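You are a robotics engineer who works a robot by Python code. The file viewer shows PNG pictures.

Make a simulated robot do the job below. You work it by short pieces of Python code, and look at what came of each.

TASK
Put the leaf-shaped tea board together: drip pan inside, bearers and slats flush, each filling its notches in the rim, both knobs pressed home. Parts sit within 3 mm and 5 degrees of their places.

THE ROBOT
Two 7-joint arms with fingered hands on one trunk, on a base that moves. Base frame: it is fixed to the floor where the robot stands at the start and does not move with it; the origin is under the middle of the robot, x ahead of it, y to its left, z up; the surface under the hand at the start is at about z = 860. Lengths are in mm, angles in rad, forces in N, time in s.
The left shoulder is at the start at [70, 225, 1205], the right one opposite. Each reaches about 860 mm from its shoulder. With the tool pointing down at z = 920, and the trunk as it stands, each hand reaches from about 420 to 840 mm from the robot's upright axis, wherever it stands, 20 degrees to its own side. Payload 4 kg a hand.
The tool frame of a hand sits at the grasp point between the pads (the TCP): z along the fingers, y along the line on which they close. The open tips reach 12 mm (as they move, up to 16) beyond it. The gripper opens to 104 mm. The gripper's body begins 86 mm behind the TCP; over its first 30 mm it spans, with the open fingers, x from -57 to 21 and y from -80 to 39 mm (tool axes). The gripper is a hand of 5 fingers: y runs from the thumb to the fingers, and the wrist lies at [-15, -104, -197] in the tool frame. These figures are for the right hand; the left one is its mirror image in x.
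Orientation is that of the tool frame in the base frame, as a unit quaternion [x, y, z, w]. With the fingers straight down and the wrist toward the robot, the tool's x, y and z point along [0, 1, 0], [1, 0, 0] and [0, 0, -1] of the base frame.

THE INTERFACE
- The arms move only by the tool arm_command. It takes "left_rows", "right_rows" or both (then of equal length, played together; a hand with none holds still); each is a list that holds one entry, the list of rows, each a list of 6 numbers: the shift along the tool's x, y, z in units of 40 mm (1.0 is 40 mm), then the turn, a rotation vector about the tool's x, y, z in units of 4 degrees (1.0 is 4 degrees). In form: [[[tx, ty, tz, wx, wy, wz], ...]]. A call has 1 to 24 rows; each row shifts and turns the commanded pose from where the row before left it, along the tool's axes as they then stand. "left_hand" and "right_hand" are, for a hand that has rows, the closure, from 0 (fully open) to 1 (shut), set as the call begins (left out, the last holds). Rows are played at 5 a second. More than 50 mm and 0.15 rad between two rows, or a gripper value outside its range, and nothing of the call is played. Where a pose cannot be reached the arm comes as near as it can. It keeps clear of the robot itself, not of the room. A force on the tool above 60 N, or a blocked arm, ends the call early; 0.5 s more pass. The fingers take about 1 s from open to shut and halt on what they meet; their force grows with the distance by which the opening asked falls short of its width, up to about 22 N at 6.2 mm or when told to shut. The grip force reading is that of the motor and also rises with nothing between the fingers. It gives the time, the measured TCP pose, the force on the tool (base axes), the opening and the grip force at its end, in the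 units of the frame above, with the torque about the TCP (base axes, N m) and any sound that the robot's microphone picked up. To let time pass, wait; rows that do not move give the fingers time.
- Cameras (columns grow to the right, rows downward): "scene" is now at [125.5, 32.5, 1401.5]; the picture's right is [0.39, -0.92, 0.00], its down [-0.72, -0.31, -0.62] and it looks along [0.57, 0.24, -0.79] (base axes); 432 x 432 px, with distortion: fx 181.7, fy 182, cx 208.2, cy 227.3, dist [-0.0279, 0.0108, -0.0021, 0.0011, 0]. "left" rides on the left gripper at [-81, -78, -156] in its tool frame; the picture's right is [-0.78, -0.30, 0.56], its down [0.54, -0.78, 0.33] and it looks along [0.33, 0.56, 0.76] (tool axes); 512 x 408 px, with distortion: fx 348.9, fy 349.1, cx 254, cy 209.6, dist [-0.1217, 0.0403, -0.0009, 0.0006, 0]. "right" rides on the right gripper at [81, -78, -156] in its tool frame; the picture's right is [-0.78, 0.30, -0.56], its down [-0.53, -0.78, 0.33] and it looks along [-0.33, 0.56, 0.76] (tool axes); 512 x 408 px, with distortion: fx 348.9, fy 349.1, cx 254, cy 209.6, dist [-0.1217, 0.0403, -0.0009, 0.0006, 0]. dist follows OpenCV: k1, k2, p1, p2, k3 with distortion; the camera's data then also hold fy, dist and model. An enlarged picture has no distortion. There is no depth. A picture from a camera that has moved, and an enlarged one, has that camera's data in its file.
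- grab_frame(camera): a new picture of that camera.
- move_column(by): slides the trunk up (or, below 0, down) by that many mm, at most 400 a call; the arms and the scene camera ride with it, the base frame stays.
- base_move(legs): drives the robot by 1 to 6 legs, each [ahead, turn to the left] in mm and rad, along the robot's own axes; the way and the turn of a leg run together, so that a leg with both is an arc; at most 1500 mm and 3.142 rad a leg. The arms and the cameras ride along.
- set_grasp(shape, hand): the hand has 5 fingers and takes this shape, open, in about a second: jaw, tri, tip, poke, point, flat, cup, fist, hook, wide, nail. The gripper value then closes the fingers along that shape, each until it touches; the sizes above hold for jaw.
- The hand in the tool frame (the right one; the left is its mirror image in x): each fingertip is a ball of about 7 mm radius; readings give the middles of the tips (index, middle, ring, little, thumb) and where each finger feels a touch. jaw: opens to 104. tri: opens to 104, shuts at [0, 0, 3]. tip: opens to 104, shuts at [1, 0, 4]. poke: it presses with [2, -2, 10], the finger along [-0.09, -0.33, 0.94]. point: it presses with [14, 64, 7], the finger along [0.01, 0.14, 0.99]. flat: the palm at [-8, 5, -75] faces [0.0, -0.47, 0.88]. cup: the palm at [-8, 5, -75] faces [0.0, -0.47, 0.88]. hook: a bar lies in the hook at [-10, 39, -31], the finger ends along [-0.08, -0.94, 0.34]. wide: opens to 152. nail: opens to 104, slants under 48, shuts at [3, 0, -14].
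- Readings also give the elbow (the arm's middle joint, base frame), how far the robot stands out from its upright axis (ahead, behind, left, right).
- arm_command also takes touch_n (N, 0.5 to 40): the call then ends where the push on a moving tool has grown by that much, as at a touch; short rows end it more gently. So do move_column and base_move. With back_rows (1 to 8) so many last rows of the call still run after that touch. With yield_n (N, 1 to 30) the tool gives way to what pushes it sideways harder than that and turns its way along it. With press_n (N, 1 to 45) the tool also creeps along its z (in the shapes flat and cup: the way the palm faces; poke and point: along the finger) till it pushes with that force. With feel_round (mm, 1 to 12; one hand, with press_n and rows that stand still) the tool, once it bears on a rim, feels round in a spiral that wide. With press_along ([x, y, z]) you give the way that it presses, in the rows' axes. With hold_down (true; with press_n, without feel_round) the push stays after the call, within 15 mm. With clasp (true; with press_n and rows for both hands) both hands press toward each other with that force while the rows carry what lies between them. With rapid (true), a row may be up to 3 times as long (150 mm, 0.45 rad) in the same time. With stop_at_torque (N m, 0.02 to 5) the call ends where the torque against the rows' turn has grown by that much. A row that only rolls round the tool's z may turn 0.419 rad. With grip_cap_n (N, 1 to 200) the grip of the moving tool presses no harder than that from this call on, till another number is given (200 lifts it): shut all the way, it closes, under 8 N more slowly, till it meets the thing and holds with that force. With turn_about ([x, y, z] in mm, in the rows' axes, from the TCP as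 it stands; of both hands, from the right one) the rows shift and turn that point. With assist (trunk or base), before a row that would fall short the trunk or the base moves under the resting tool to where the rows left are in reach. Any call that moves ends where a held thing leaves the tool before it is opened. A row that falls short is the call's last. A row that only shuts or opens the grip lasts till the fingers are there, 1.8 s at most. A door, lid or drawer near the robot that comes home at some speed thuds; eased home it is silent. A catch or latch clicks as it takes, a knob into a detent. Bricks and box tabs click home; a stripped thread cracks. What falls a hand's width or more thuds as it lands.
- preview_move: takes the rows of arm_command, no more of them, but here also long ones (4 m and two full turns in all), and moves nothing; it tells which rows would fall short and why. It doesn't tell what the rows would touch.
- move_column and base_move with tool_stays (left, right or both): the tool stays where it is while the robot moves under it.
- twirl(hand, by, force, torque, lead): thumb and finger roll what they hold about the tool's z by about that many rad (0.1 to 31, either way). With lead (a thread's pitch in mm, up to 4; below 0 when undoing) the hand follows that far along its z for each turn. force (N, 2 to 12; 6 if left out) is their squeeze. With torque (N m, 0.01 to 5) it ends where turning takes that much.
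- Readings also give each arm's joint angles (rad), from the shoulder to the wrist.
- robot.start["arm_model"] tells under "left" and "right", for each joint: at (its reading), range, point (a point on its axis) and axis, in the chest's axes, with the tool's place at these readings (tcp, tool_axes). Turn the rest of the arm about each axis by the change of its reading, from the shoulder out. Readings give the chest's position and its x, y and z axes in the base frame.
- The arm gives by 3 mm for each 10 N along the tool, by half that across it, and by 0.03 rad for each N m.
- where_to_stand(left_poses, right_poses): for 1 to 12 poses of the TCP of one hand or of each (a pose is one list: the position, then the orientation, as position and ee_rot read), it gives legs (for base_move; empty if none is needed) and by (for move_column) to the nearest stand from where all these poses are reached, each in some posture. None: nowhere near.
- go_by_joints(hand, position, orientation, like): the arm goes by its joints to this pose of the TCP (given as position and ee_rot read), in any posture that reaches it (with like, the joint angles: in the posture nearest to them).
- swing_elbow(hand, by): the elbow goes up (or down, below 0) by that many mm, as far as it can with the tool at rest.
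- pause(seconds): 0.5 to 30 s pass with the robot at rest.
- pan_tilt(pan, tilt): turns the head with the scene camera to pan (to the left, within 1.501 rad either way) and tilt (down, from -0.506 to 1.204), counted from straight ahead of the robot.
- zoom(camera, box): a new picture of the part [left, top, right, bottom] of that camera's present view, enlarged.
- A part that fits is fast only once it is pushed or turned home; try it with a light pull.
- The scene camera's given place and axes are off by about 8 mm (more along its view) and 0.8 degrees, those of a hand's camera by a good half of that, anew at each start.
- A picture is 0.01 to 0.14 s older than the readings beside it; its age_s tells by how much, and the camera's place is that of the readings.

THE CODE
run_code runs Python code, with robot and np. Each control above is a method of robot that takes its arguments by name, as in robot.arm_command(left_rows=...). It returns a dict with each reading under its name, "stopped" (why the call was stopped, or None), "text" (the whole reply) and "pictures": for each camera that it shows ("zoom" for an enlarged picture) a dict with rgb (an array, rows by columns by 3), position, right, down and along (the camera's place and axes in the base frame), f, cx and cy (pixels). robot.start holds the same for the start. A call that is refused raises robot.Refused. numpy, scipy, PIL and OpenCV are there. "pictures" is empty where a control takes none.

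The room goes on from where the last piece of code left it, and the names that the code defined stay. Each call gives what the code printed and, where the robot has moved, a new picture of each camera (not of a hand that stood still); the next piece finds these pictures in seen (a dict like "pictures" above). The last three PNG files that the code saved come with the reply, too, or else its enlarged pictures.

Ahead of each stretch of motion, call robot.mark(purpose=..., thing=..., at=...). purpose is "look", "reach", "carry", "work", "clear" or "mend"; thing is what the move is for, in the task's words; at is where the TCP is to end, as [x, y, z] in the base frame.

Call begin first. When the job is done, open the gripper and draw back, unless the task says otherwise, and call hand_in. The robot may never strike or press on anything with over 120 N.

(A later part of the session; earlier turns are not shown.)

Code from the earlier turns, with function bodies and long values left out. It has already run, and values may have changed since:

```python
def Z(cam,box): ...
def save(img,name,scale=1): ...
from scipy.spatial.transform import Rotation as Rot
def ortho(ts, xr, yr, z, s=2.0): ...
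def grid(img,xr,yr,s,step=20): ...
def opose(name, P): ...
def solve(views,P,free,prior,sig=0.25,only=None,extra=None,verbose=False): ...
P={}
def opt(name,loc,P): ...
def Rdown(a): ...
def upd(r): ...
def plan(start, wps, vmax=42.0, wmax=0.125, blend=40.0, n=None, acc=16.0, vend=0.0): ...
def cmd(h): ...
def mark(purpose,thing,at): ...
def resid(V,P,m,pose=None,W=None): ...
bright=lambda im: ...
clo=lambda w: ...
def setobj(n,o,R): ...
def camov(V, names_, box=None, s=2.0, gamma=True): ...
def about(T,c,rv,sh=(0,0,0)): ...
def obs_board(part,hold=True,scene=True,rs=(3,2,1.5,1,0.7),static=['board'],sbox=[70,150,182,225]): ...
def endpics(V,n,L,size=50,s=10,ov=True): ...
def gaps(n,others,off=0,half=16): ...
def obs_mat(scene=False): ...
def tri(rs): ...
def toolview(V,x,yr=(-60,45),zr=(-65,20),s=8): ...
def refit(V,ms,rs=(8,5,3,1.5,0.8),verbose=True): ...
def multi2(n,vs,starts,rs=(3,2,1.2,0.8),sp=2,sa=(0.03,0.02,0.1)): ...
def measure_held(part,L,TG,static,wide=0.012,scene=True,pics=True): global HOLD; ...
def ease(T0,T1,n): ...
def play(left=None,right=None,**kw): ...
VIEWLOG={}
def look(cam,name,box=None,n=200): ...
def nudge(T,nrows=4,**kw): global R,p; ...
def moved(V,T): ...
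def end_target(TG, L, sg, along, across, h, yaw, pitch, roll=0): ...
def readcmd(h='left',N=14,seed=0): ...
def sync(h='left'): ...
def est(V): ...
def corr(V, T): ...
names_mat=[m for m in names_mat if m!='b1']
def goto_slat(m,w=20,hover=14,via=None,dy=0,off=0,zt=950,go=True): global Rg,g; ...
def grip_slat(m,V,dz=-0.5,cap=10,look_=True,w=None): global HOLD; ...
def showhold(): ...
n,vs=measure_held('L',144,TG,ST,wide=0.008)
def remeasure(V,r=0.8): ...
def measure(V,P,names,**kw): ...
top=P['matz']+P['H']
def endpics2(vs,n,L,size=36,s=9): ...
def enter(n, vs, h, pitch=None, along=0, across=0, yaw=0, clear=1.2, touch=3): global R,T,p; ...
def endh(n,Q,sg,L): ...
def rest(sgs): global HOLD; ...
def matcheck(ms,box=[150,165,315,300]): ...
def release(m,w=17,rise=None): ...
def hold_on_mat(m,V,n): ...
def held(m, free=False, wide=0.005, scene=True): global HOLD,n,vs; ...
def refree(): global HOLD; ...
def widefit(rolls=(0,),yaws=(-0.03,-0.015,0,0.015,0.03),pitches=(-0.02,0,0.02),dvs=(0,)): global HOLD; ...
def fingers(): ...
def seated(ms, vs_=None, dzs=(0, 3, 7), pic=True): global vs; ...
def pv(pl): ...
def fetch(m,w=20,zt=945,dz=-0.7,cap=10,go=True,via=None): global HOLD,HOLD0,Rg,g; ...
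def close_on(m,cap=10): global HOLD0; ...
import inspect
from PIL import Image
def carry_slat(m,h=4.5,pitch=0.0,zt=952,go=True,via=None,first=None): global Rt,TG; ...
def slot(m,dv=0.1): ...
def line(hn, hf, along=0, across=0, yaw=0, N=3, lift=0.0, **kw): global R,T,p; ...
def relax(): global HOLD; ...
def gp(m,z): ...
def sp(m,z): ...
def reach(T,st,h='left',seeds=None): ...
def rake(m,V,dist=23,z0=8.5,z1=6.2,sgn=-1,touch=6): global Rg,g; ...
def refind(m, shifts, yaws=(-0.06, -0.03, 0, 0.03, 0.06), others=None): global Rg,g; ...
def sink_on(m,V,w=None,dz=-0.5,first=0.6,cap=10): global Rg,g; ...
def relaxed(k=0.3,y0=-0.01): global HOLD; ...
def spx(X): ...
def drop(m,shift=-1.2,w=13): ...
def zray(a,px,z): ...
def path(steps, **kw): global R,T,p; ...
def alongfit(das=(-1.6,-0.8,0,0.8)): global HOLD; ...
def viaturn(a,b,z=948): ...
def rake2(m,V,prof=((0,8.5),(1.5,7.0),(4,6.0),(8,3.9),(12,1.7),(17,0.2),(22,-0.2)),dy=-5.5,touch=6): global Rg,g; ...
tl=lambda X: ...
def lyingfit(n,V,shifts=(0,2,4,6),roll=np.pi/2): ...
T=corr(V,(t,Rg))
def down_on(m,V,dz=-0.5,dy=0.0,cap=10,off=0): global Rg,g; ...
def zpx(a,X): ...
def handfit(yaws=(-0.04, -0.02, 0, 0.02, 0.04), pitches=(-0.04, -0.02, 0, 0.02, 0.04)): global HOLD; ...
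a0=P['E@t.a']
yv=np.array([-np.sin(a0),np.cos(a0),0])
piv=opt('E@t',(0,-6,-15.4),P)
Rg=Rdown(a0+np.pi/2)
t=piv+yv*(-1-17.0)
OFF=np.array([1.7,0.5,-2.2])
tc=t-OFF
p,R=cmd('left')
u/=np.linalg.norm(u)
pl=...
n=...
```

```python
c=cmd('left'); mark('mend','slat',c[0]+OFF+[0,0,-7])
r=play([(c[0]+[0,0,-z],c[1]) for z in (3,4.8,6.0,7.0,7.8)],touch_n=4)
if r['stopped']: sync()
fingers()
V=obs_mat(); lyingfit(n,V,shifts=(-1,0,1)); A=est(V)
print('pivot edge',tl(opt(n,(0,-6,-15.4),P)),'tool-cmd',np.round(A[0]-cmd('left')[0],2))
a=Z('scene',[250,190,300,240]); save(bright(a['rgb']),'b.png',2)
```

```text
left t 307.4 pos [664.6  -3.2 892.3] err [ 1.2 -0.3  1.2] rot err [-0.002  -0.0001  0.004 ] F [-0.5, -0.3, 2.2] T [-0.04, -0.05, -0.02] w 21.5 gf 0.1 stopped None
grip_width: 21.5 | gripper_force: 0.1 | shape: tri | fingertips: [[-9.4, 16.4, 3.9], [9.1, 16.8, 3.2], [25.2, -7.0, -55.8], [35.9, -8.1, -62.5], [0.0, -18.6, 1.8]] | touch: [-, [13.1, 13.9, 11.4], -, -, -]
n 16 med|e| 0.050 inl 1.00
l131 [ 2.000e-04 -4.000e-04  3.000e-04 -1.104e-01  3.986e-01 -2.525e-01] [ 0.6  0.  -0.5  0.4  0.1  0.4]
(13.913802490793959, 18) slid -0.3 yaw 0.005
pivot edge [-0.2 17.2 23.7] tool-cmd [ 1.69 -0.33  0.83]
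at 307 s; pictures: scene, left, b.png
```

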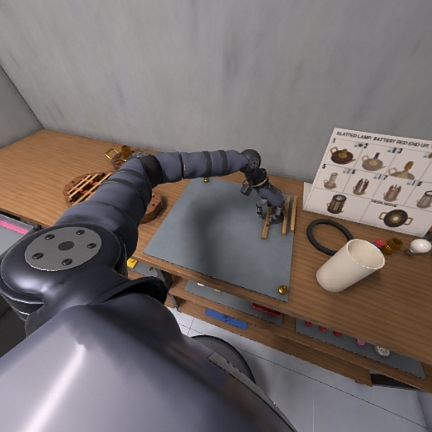

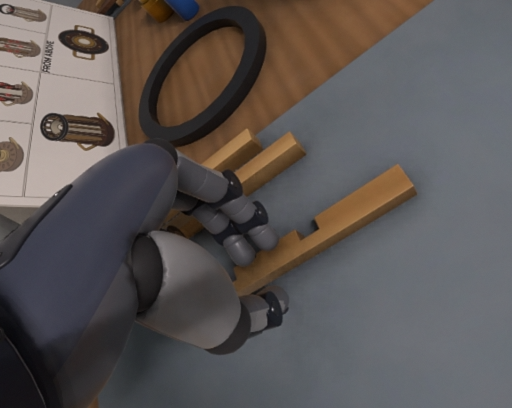

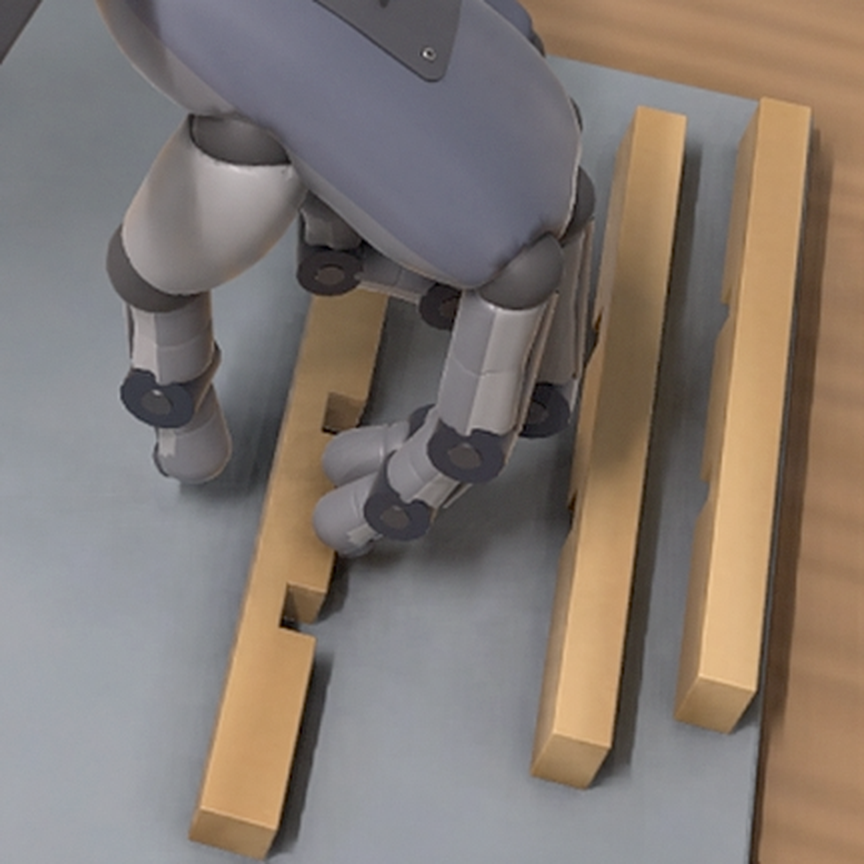

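```python
c=cmd('left'); y=A[1][:,1]; mark('mend','slat',c[0]+OFF+y*23+[0,0,-2])
r=play([(c[0]+y*a+[0,0,b],c[1]) for a,b in [(2,0.1),(4.2,0.1),(6.5,-0.2),(9,-1.1),(11.3,-2.5),(13.3,-3.6),(16.5,-3.6),(20,-3.0),(23,-2.5)]],touch_n=9)
if r['stopped']: sync()
fingers()
a0=P['E@t.a']; piv=opt('E@t',(0,-6,-15.4),P)
P['E.x'],P['E.y'],P['E.a']=piv[0]-6*np.sin(a0),piv[1]+6*np.cos(a0),a0
names_mat.append('E')
V=refind('E',(-6,-3,0,3))
a=Z('scene',[250,190,300,240]); save(bright(a['rgb']),'b.png',2)
```

```text
left t 309.6 pos [666.8 -24.9 888.7] err [2.1 0.9 0.1] rot err [0.004  0.0001 0.006 ] F [0.6, 0.8, 0.2] T [0.0, 0.0, -0.02] w 22.1 gf 0.2 stopped None
grip_width: 22.1 | gripper_force: 0.2 | shape: tri | fingertips: [[-9.4, 16.4, 3.9], [8.7, 17.1, 4.4], [25.2, -7.0, -55.8], [35.9, -8.1, -62.5], [-0.1, -17.8, 3.3]] | 
E score 12/14 moved along 0.4 across -7.1 yaw -0.017
off grasp (tool axes) [ 0.71  5.43 -4.07] [0.0028 0.0004 0.0208] [('G', 44.5, [-157.0, 47.0])]
at 310 s; pictures: scene, left, a.png, b.png
```

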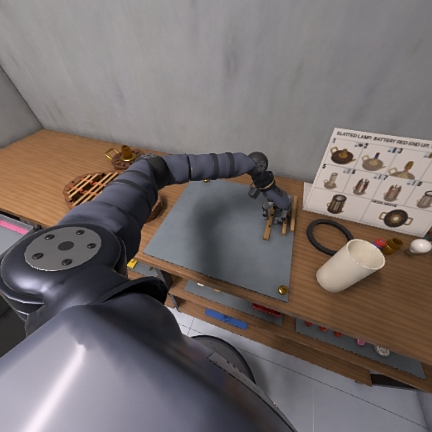

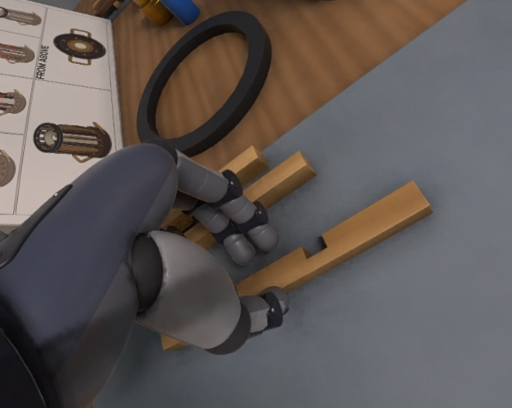

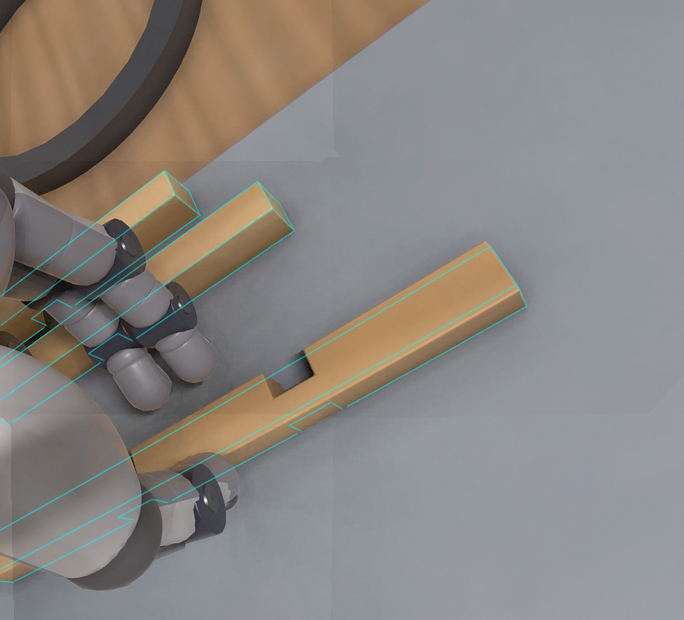

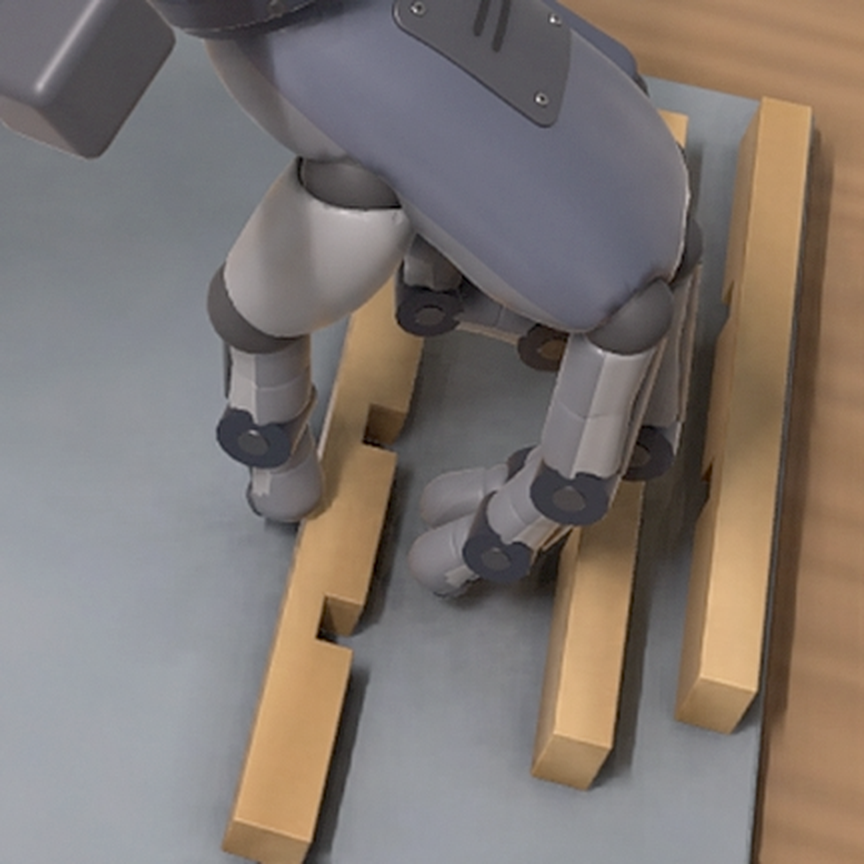

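```python
names_mat.remove('E'); n='E@t'; lyingfit(n,V,shifts=(4,6,8,10))
a0=P['E@t.a']; yv=np.array([-np.sin(a0),np.cos(a0),0]); piv=opt('E@t',(0,-6,-15.4),P); Rg=Rdown(a0+np.pi/2)
Rp=Rot.from_rotvec(np.cross(yv,[0,0,1])*0.09).as_matrix()@Rg; print(np.round(Rp,3),yv)
tipc=piv-yv*1.0+[0,0,12+7+30]; t=tipc-Rp@np.array([-14,64,0.]); tc=t-OFF
p,R=cmd('left'); pl=plan(cmd('left'),[(p+[0,0,22],R),(tc,Rp)],blend=15,vmax=35,acc=14)
if pv(pl):
    mark('mend','slat',t); r=play(pl)
    r=upd(robot.set_grasp(shape='point',hand='left')); fingers()
    a=Z('scene',[230,175,302,247]); save(bright(a['rgb']),'b.png',2)
```

```text
(15.351452716887717, 20) slid 8.4 yaw -0.016
[[ 0.999  0.042  0.004]
 [ 0.042 -0.995 -0.09 ]
 [ 0.     0.09  -0.996]] [ 0.04211906 -0.9991126   0.        ]
5 rows; in reach
left t 311.1 pos [677.9  36.2 912.8] err [ 2.5  0.2 -0.8] rot err [-0.0001  0.0022  0.0058] F [-0.5, 0.4, 0.4] T [0.02, 0.03, 0.01] w 22.1 gf 0.0 stopped None
grip_width: 0.0 | gripper_force: 0.1 | shape: point | fingertips: [[-13.9, 65.7, -2.1], [9.6, -8.3, -52.1], [25.2, -9.7, -59.1], [36.9, -9.9, -60.9], [-19.2, 32.8, -27.9]] |
at 313 s; pictures: scene, left, b.png
```

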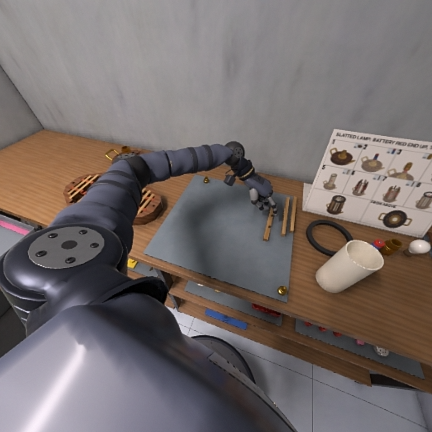

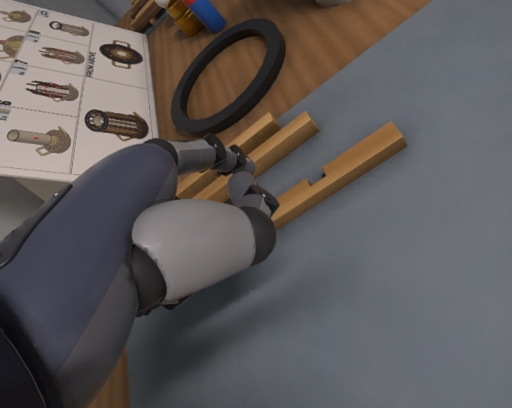

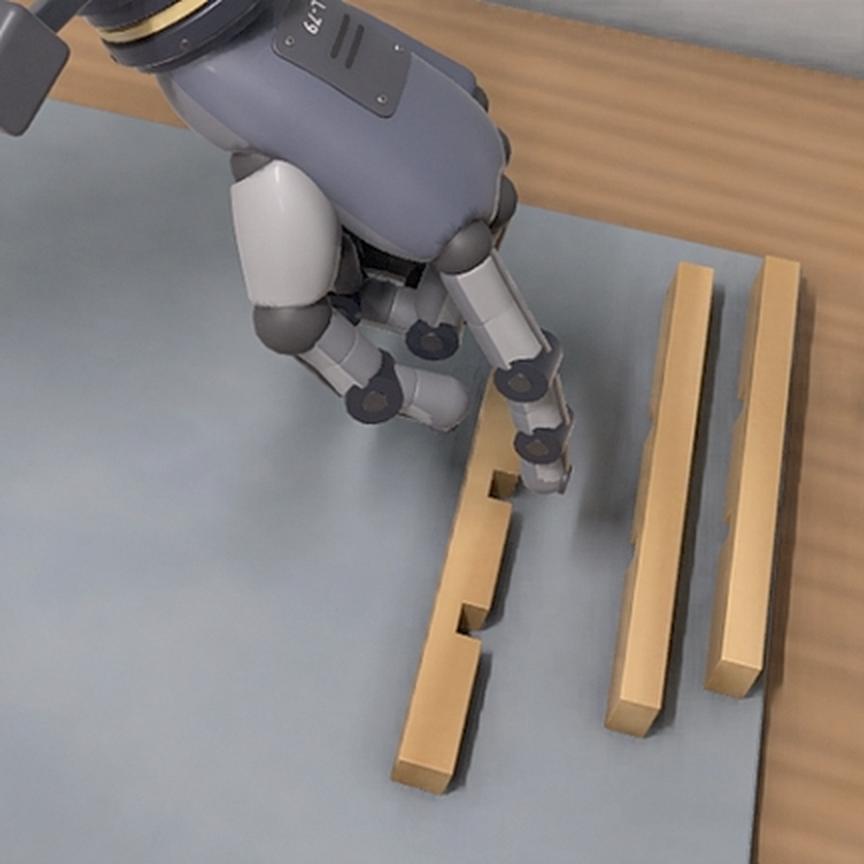

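```python
V=obs_mat(); lyingfit(n,V,shifts=(-1,0,1)); A=est(V)
a0=P['E@t.a']; yv=np.array([-np.sin(a0),np.cos(a0),0]); piv=opt('E@t',(0,-6,-15.4),P); Rg=Rdown(a0+np.pi/2)
Rp=Rot.from_rotvec(np.cross(yv,[0,0,1])*0.22).as_matrix()@Rg; TIP=np.array([-13.9,65.2,-1.5])
def tipat(dy,z): return corr(V,(piv+yv*dy+[0,0,z]-Rp@TIP,Rp))
pl=ease(cmd('left'),tipat(-1.5,26),4); mark('mend','slat',piv+[0,0,19]-Rp@TIP)
r=play(pl)
V=obs_mat(); lyingfit(n,V,shifts=(0,)); piv=opt('E@t',(0,-6,-15.4),P); A=est(V); d=A[0]+A[1]@TIP-piv; print('tip vs pivot',np.round([d@yv,d[2]],1))
r=play([tipat(-1.5,z) for z in (23,21,19.5,18.3,17.2)],touch_n=4)
if r['stopped']: sync()
fingers()
V=obs_mat(); lyingfit(n,V,shifts=(0,)); piv=opt('E@t',(0,-6,-15.4),P); A=est(V); d=A[0]+A[1]@TIP-piv; print('tip vs pivot',np.round([d@yv,d[2]],1))
a=Z('scene',[250,190,300,240]); save(bright(a['rgb']),'b.png',2)
```

```text
n 19 med|e| 0.046 inl 0.89
l133 [ 2.7000e-03  1.5000e-03 -8.0000e-04  8.3300e-02 -1.2767e+00  4.6900e-01] [-0.3  1.1 -0.1  0.2 -0.7  0.1]
(15.999051450678277, 21) slid 0.0 yaw -0.002
left t 313.9 pos [677.7  36.6 877.6] err [ 2.4  0.9 -1.8] rot err [-0.0021  0.0016  0.0036] F [0.0, 0.5, -0.4] T [0.04, 0.0, 0.04] w 96.0 gf 0.0 stopped None
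n 18 med|e| 0.055 inl 1.00
l134 [-3.0000e-04  2.1000e-03 -0.0000e+00  4.4780e-01  1.2196e+00  2.7300e-02] [-0.1 -0.5 -0.   0.4 -0.6  0.9]
(14.371742621249265, 19) slid 0.3 yaw -0.001
tip vs pivot [-1.6 25.2]
left t 315.4 pos [678.4  35.5 870.9] err [ 3.4 -0.2 -0.6] rot err [-0.0079 -0.0013  0.0053] F [0.1, 0.4, 1.4] T [-0.15, 0.01, 0.04] w 0.2 gf 0.1 stopped None
grip_width: 0.2 | gripper_force: 0.1 | shape: point | fingertips: [[-14.2, 63.7, -0.1], [10.0, -7.2, -57.5], [25.4, -9.6, -63.0], [36.3, -10.0, -66.9], [-17.8, 30.7, -26.2]] | touch: [[-14.0, 61.9, 4.9], -, -, -, -]
n 19 med|e| 0.066 inl 0.95
l135 [-7.0000e-04 -3.0000e-04  6.0000e-04 -7.3400e-02  1.4396e+00  8.1310e-01] [-1.4 -0.   0.2  0.7  0.3  0.4]
(12.498643112014939, 19) slid 0.7 yaw 0.002
tip vs pivot [-1.6 18.9]
at 315 s; pictures: scene, left, b.png
```

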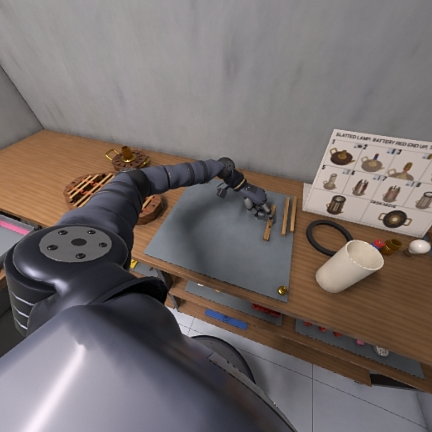

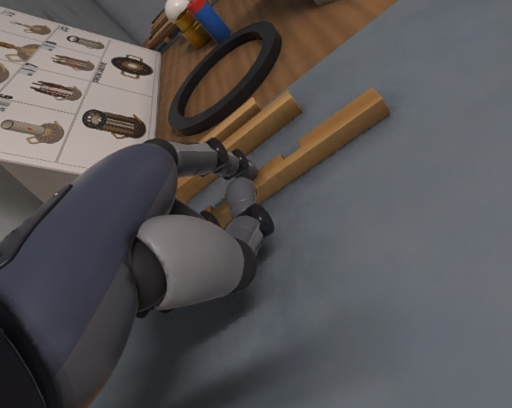

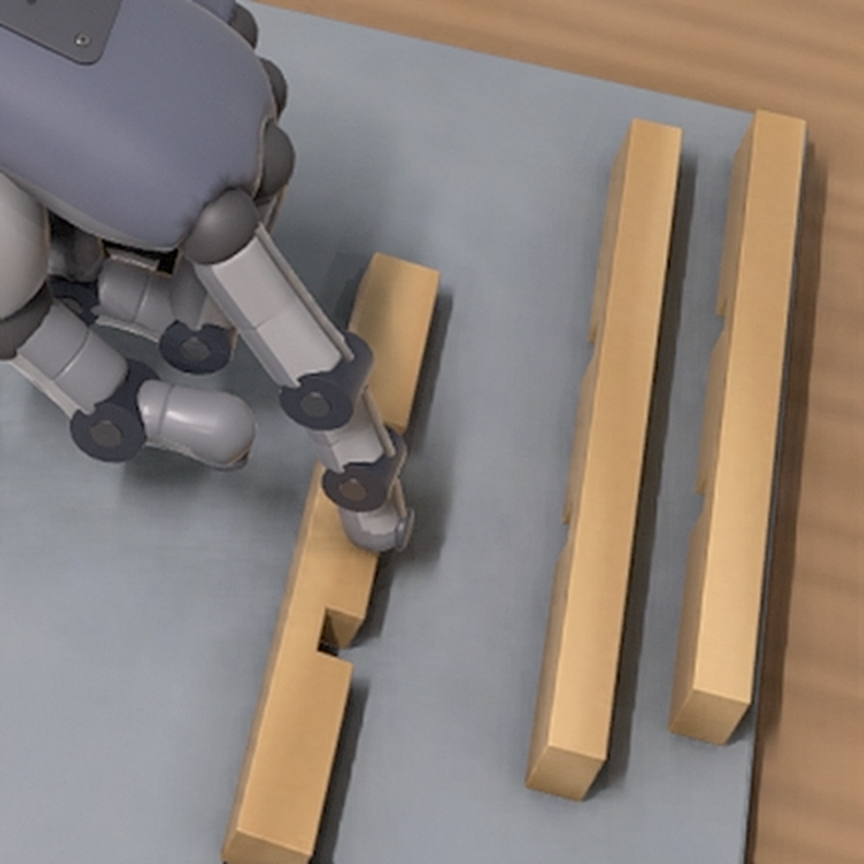

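```python
c=cmd('left'); mark('mend','slat',c[0]+OFF+yv*24)
r=play([(c[0]+yv*a+[0,0,b],c[1]) for a,b in [(1.2,-0.7),(3.5,-0.5),(6.6,-0.5),(9.8,-1.0),(12.5,-1.7),(15,-2.6),(18,-2.8),(21.5,-2.0),(24,0)]],touch_n=10)
if r['stopped']: sync()
fingers()
a0=P['E@t.a']; piv=opt('E@t',(0,-6,-15.4),P)
P['E.x'],P['E.y'],P['E.a']=piv[0]-6*np.sin(a0),piv[1]+6*np.cos(a0),a0
names_mat.append('E')
V=refind('E',(-6,-3,0,3))
a=Z('scene',[250,190,300,240]); save(bright(a['rgb']),'b.png',2)
```

```text
left t 317.6 pos [679.7  11.5 871.1] err [ 3.7 -0.2 -0.4] rot err [0.0002 0.0006 0.0031] F [-0.6, -0.1, -0.2] T [-0.02, -0.04, 0.0] w 96.1 gf 0.1 stopped None
grip_width: 96.1 | gripper_force: 0.1 | shape: point | fingertips: [[-14.2, 62.0, -0.9], [10.0, -7.2, -57.5], [25.4, -9.6, -63.0], [36.3, -10.0, -66.9], [-17.8, 30.7, -26.2]] | 
E score 10/12 moved along 0.8 across -10.6 yaw -0.005
off grasp (tool axes) [ 14.71 -36.59  13.64] [-0.2186 -0.0088  0.0027] [('G', 38.6, [-158.0, 46.0])]
at 318 s; pictures: scene, left, a.png, b.png
```

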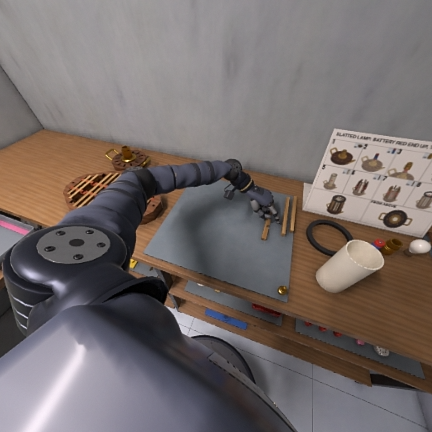

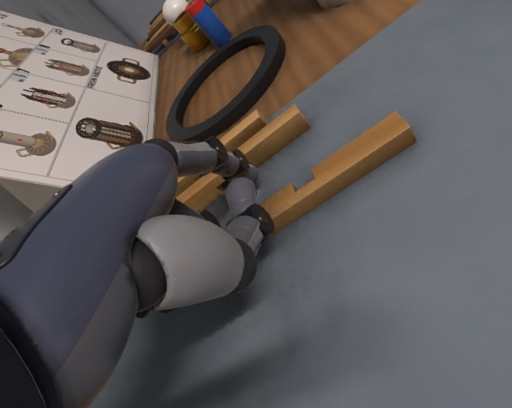

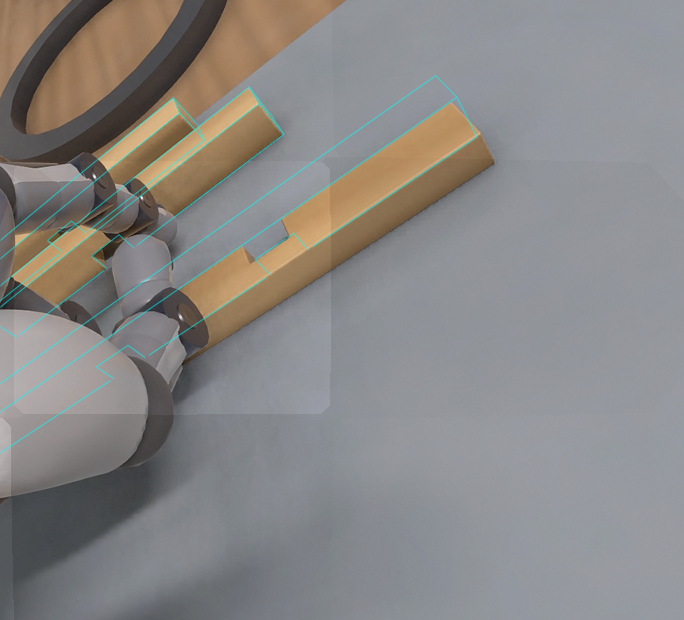

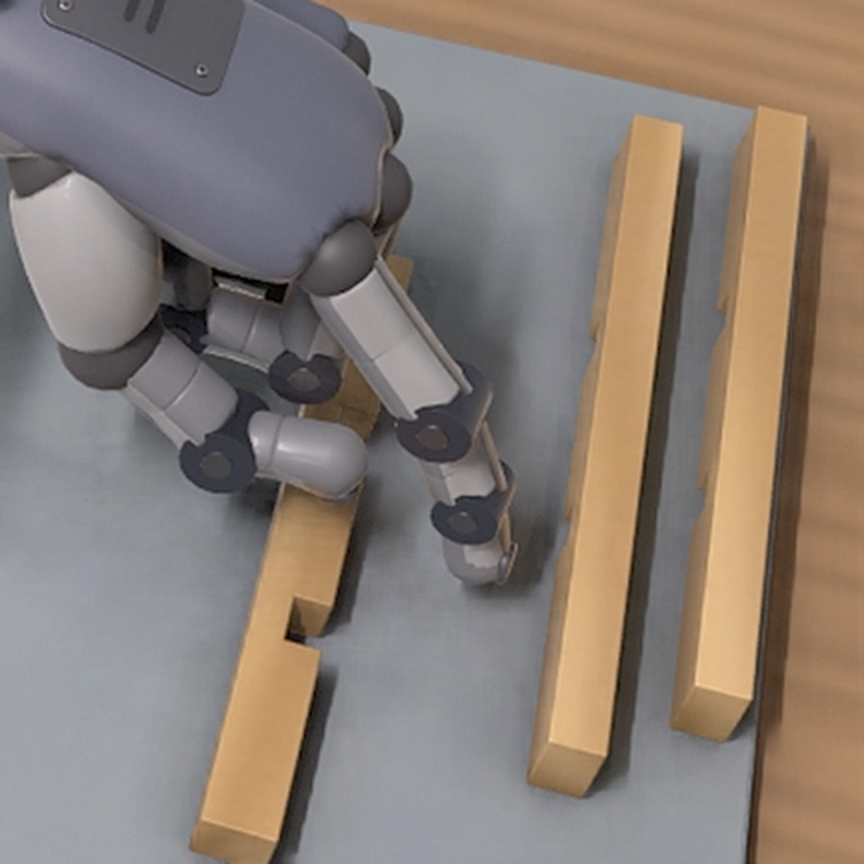

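```python
names_mat.remove('E'); n='E@t'; lyingfit(n,V,shifts=(-12,-10,-8,-6,-4))
a0=P['E@t.a']; yv=np.array([-np.sin(a0),np.cos(a0),0]); piv=opt('E@t',(0,-6,-15.4),P); Rg=Rdown(a0+np.pi/2)
Rp=Rot.from_rotvec(np.cross(yv,[0,0,1])*0.25).as_matrix()@Rg; TIP=np.array([-14.2,62.7,-0.6])
A=est(V); d=A[0]+A[1]@TIP-piv; print('tip vs pivot',np.round([d@yv,d[2]],1))
mark('mend','slat',piv+[0,0,18]-Rp@TIP)
r=play([tipat(d@yv-5,22),tipat(d@yv*0.4,24),tipat(-2.5,23.5),tipat(-3.6,21),tipat(-3.6,19),tipat(-3.6,17.6),tipat(-3.6,16.6)])
fingers()
V=obs_mat(); lyingfit(n,V,shifts=(0,)); piv=opt('E@t',(0,-6,-15.4),P); A=est(V); d=A[0]+A[1]@TIP-piv; print('tip vs pivot',np.round([d@yv,d[2]],1))
a=Z('scene',[250,190,300,240]); save(bright(a['rgb']),'b.png',2)
```

```text
(14.81336118546327, 19) slid -6.8 yaw -0.004
tip vs pivot [26.7 16. ]
left t 319.4 pos [677.8  42.1 870.5] err [2.4 0.7 0.3] rot err [-0.0028 -0.0013  0.0057] F [-0.6, 0.1, 1.4] T [-0.1, -0.01, 0.03] w 96.1 gf 0.0 stopped None
grip_width: 96.1 | gripper_force: 0.0 | shape: point | fingertips: [[-14.1, 63.0, -1.6], [10.0, -7.2, -57.5], [25.4, -9.6, -63.0], [36.3, -10.0, -66.9], [-17.8, 30.7, -26.2]] | touch: [[-13.8, 61.9, 5.1], -, -, -, -]
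n 19 med|e| 0.088 inl 1.00
l137 [3.000e-04 1.400e-03 5.000e-04 7.940e-02 8.362e-01 2.361e-01] [-0.2  0.3 -1.   0.7 -0.3  1.1]
(14.290337759779057, 19) slid -0.2 yaw 0.002
tip vs pivot [-4.2 17.7]
at 319 s; pictures: scene, left, b.png
```

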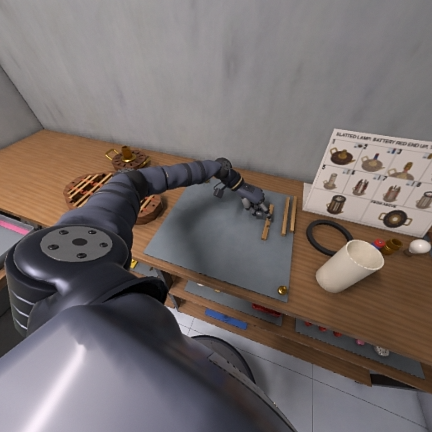

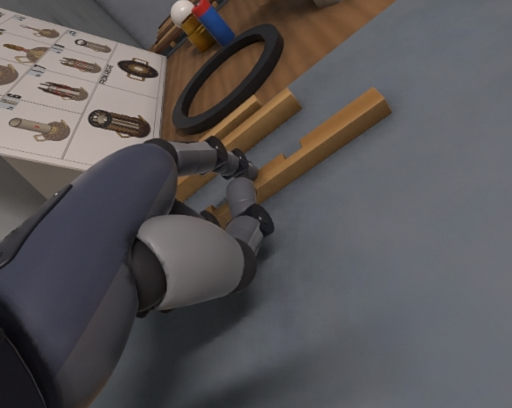

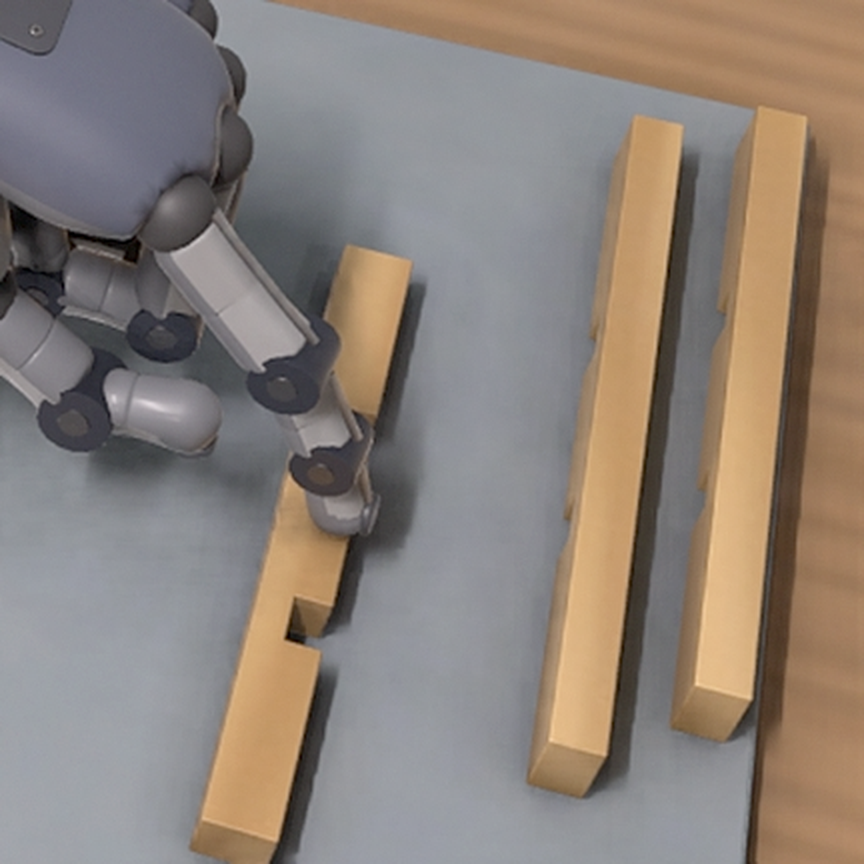

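```python
def tiltfit(n,V,rolls=(1.57,1.3,1.05,0.8,0.55,0.3,0.0),shifts=(-3,0,3)):
    O=opose(n,P); a0=P[n+'.a']; piv0=opt(n,(0,-6,-15.4),P); yv=np.array([-np.sin(a0),np.cos(a0),0]); best=None
    for roll in rolls:
        for s in shifts:
            Rr=Rot.from_euler('ZYX',[a0,0,roll]).as_matrix(); setobj(n,piv0+yv*s-Rr@np.array([0,-6,-15.4]),Rr); ks=[n+'.'+k for k in 'xyzapr']
            ex=lambda Q_: np.array([(opt(n,(sx*100,-6,-15.4),Q_)[2]-P['matz'])/0.1 for sx in (-1,1)])
            pr={k:(P[k],sd) for k,sd in zip(ks,(3,3,3,0.04,0.02,0.15))}
            for r_ in (2.5,1.5,0.8):
                measure(V,P,[n],r=r_); solve([V],P,ks,pr,sig=max(0.2,r_*0.15),only=[n],extra=ex)
            e=np.concatenate([resid(V,P,q) for q in V['meas'] if q['name']==n]+[np.zeros(0)]); sc=float(np.exp(-(e/0.25)**2).sum())
            if best is None or sc>best[0]: best=(sc,len(e),opose(n,P))
    setobj(n,*best[2]); print(best[:2],'turned %.0f deg'%np.degrees(np.pi/2-P[n+'.r']),'pivot slid %.1f'%((opt(n,(0,-6,-15.4),P)-piv0)@yv),'yaw %.3f'%(P[n+'.a']-a0))
c=cmd('left'); mark('mend','slat',c[0]+OFF+yv*9)
r=play([(c[0]+yv*a+[0,0,b],c[1]) for a,b in [(1.5,0),(3.3,0),(5.2,0),(7.1,0),(9,0)]])
fingers()
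V=obs_mat(); tiltfit(n,V); piv=opt('E@t',(0,-6,-15.4),P); A=est(V); d=A[0]+A[1]@TIP-piv; print('tip vs pivot',np.round([d@yv,d[2]],1))
save(camov(V,[n],[170,40,430,270],2.6),'a.png')
a=Z('scene',[250,190,300,240]); save(bright(a['rgb']),'b.png',2)
```

```text
left t 320.8 pos [677.7  33.1 869.6] err [ 2.   0.7 -0.6] rot err [-0.0028 -0.0013  0.0057] F [0.7, -0.1, 1.5] T [-0.09, -0.01, 0.01] w 0.1 gf 0.1 stopped None
grip_width: 0.1 | gripper_force: 0.1 | shape: point | fingertips: [[-14.0, 62.6, 0.1], [10.0, -7.2, -57.5], [25.4, -9.6, -63.0], [36.3, -10.0, -66.9], [-17.8, 30.7, -26.2]] | touch: [[-13.8, 59.2, 4.0], -, -, -, -]
n 19 med|e| 0.065 inl 0.95
l138 [ 9.000e-04 -2.000e-04  2.000e-04  4.087e-01  4.969e-01 -5.669e-01] [ 0.7 -0.7 -0.5  1.   0.3  0.6]
(10.64323704966668, 12) turned 14 deg pivot slid 0.8 yaw -0.001
tip vs pivot [ 4.9 17.1]
at 321 s; pictures: scene, left, a.png, b.png
```

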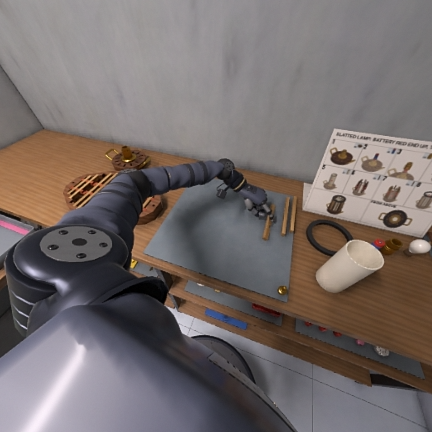

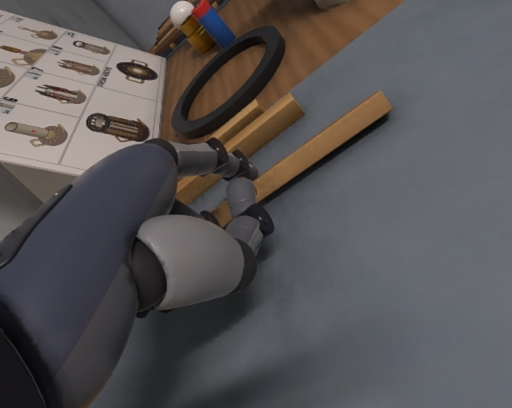

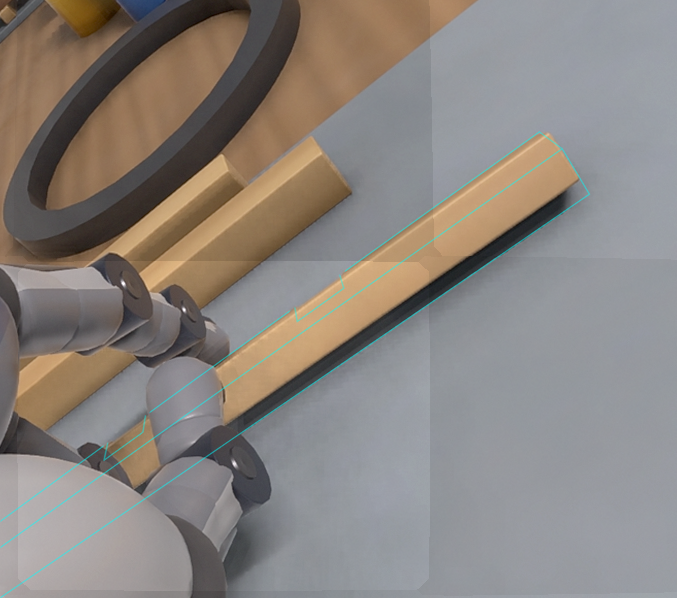

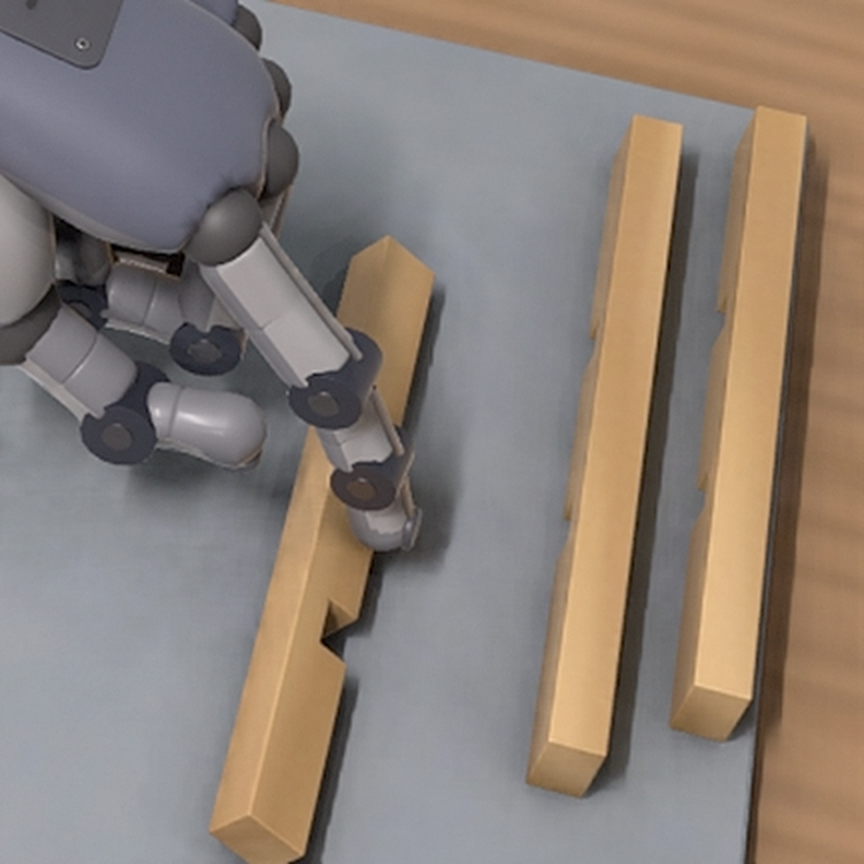

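```python
piv=opt('E@t',(0,-6,-15.4),P)-yv*0.8
gG=(opt('G',(40,-6,0),P)-piv)@yv; print('room to G',gG)
c=cmd('left'); end=min(30.5,gG-5.7-10); mark('mend','slat',c[0]+OFF+yv*end+[0,0,14])
pl=[(c[0]+yv*a+[0,0,b],c[1]) for a,b in [(-3.2,0.2),(-6.5,0.3),(-6.5,0.3),(end,-2.3),(end+1,14)]]
r=play(pl)
fingers()
a0=P['E@t.a']
P['E.x'],P['E.y'],P['E.a']=piv[0]-6*np.sin(a0),piv[1]+6*np.cos(a0),a0
names_mat.append('E')
V=refind('E',(-6,-3,0,3,6))
a=Z('scene',[250,190,300,240]); save(bright(a['rgb']),'b.png',2)
```

```text
room to G 46.4334806756403
left t 322.6 pos [678.2   2.5 882.3] err [ 1.4  1.5 -1.9] rot err [ 0.0032 -0.001   0.0077] F [-0.7, -0.3, 0.4] T [0.04, 0.02, -0.01] w 96.1 gf 0.1 stopped None
grip_width: 96.1 | gripper_force: 0.1 | shape: point | fingertips: [[-14.2, 62.6, -0.2], [10.0, -7.2, -57.5], [25.4, -9.6, -63.0], [36.3, -10.0, -66.9], [-17.8, 30.7, -26.2]] | 
E score 8/12 moved along 1.4 across -2.4 yaw -0.000
off grasp (tool axes) [ 15.53 -28.72   1.58] [-0.2467 -0.0112  0.0028] [('G', 37.3, [-158.0, 46.0])]
at 323 s; pictures: scene, left, a.png, b.png
```

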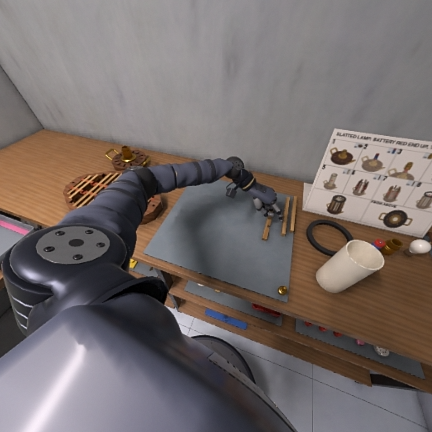

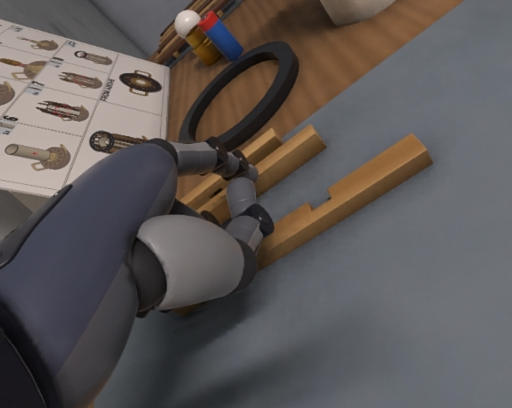

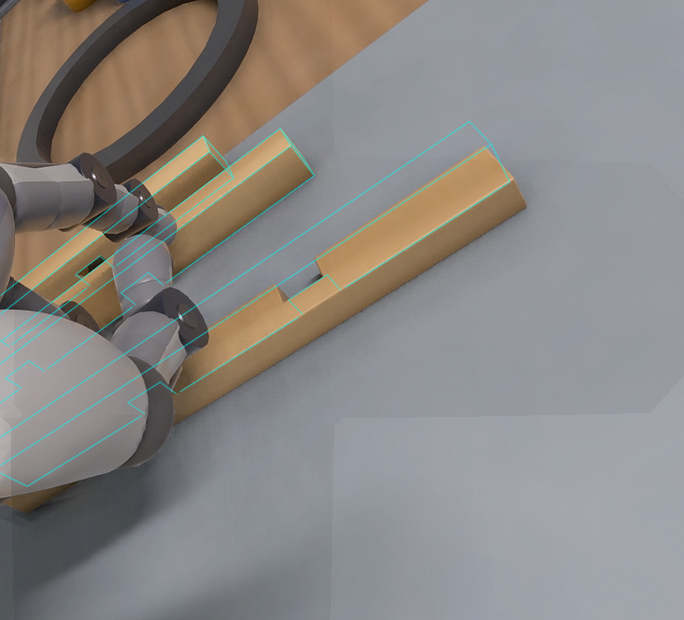

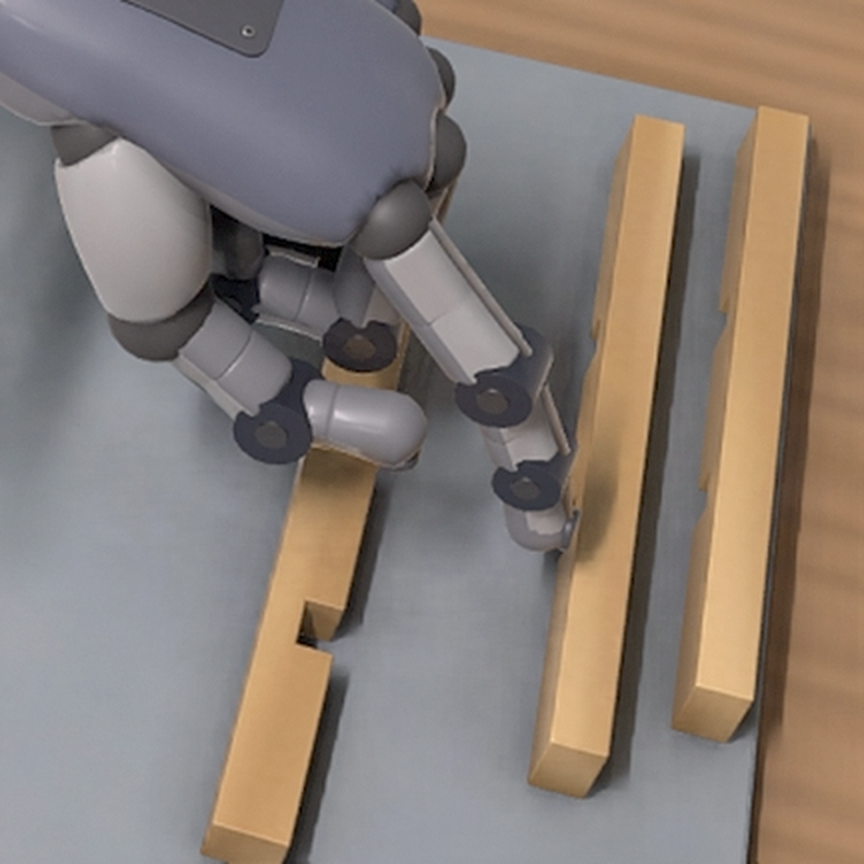

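```python
names_mat.remove('E'); n='E@t'
Rr=Rot.from_euler('ZYX',[a0,0,np.pi/2]).as_matrix(); setobj(n,piv+[0,0,P['matz']-piv[2]]-Rr@np.array([0,-6,-15.4]),Rr); lyingfit(n,V,shifts=(0,2,4))
def avgzoom(cam,box,k=6):
    a=[Z(cam,box) for _ in range(k)]; o=dict(a[0]); o['rgb']=np.mean([x['rgb'] for x in a],0).astype(np.uint8); return o
a1=avgzoom('scene',[135,235,171,271]); a2=avgzoom('scene',[266,274,302,310]); a3=avgzoom('scene',[160,185,196,221])
save(np.concatenate([bright(a1['rgb']),bright(a2['rgb']),bright(a3['rgb'])],1),'a.png')
save(bright(avgzoom('scene',[120,160,230,270])['rgb']),'b.png',2)
print({k:round(float(v),2) for k,v in P.items() if k.startswith('board') or k.startswith('pan') or 'tab' in k})
```

```text
(14.507347456219536, 20) slid 2.3 yaw -0.0
{'board.x': 527.4, 'board.y': 614.74, 'board.z': 905.41, 'board.a': 0.05}
at 323 s; pictures: a.png, b.png
```

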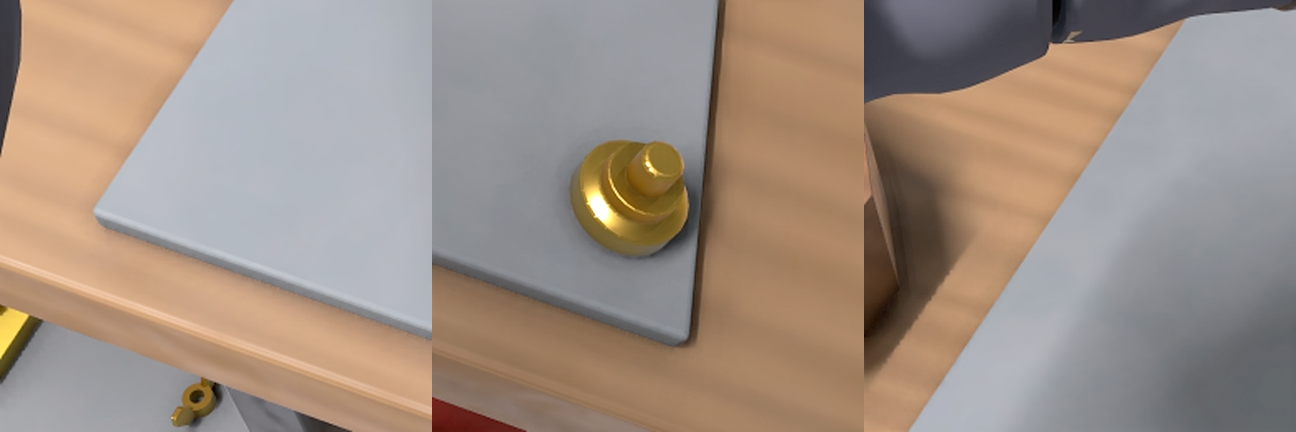

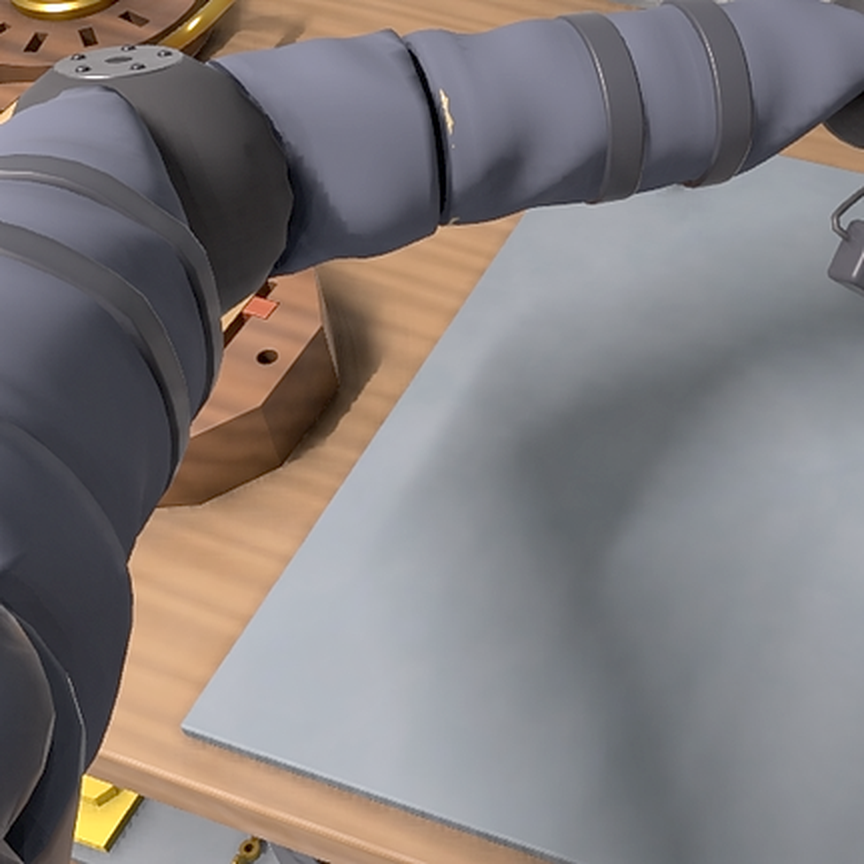

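```python
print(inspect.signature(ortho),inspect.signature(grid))
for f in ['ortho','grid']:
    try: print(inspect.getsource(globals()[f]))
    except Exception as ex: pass
print([ (k,v['name']) for k,v in VIEWLOG.items()][-70:-40])
Image.fromarray(np.zeros((8,8,3),np.uint8)).save('x.png')
```

```text
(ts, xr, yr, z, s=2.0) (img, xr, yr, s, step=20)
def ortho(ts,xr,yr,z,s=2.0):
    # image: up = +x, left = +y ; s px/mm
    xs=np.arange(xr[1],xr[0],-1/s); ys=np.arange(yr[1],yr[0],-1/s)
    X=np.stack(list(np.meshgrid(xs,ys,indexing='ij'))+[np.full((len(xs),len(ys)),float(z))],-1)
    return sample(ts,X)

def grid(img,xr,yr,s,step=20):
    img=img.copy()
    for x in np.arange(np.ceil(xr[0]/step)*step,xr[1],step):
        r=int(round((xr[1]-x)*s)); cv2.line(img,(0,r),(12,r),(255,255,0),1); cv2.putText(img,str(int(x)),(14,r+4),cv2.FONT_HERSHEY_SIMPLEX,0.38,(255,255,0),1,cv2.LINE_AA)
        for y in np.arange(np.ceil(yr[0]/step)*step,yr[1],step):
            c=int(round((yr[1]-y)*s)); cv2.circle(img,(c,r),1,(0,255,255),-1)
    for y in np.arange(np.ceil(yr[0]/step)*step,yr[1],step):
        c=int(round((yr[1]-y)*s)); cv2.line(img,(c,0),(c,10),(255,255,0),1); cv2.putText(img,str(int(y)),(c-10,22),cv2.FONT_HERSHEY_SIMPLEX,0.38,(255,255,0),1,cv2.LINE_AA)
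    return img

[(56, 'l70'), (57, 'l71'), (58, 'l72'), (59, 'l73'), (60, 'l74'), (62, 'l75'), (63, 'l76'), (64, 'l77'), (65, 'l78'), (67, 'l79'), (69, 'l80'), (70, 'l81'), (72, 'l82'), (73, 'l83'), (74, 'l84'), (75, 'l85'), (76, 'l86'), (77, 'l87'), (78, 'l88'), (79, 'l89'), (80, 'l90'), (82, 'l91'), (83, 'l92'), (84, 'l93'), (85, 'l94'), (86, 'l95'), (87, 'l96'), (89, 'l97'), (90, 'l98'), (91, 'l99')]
at 323 s; pictures: x.png
```

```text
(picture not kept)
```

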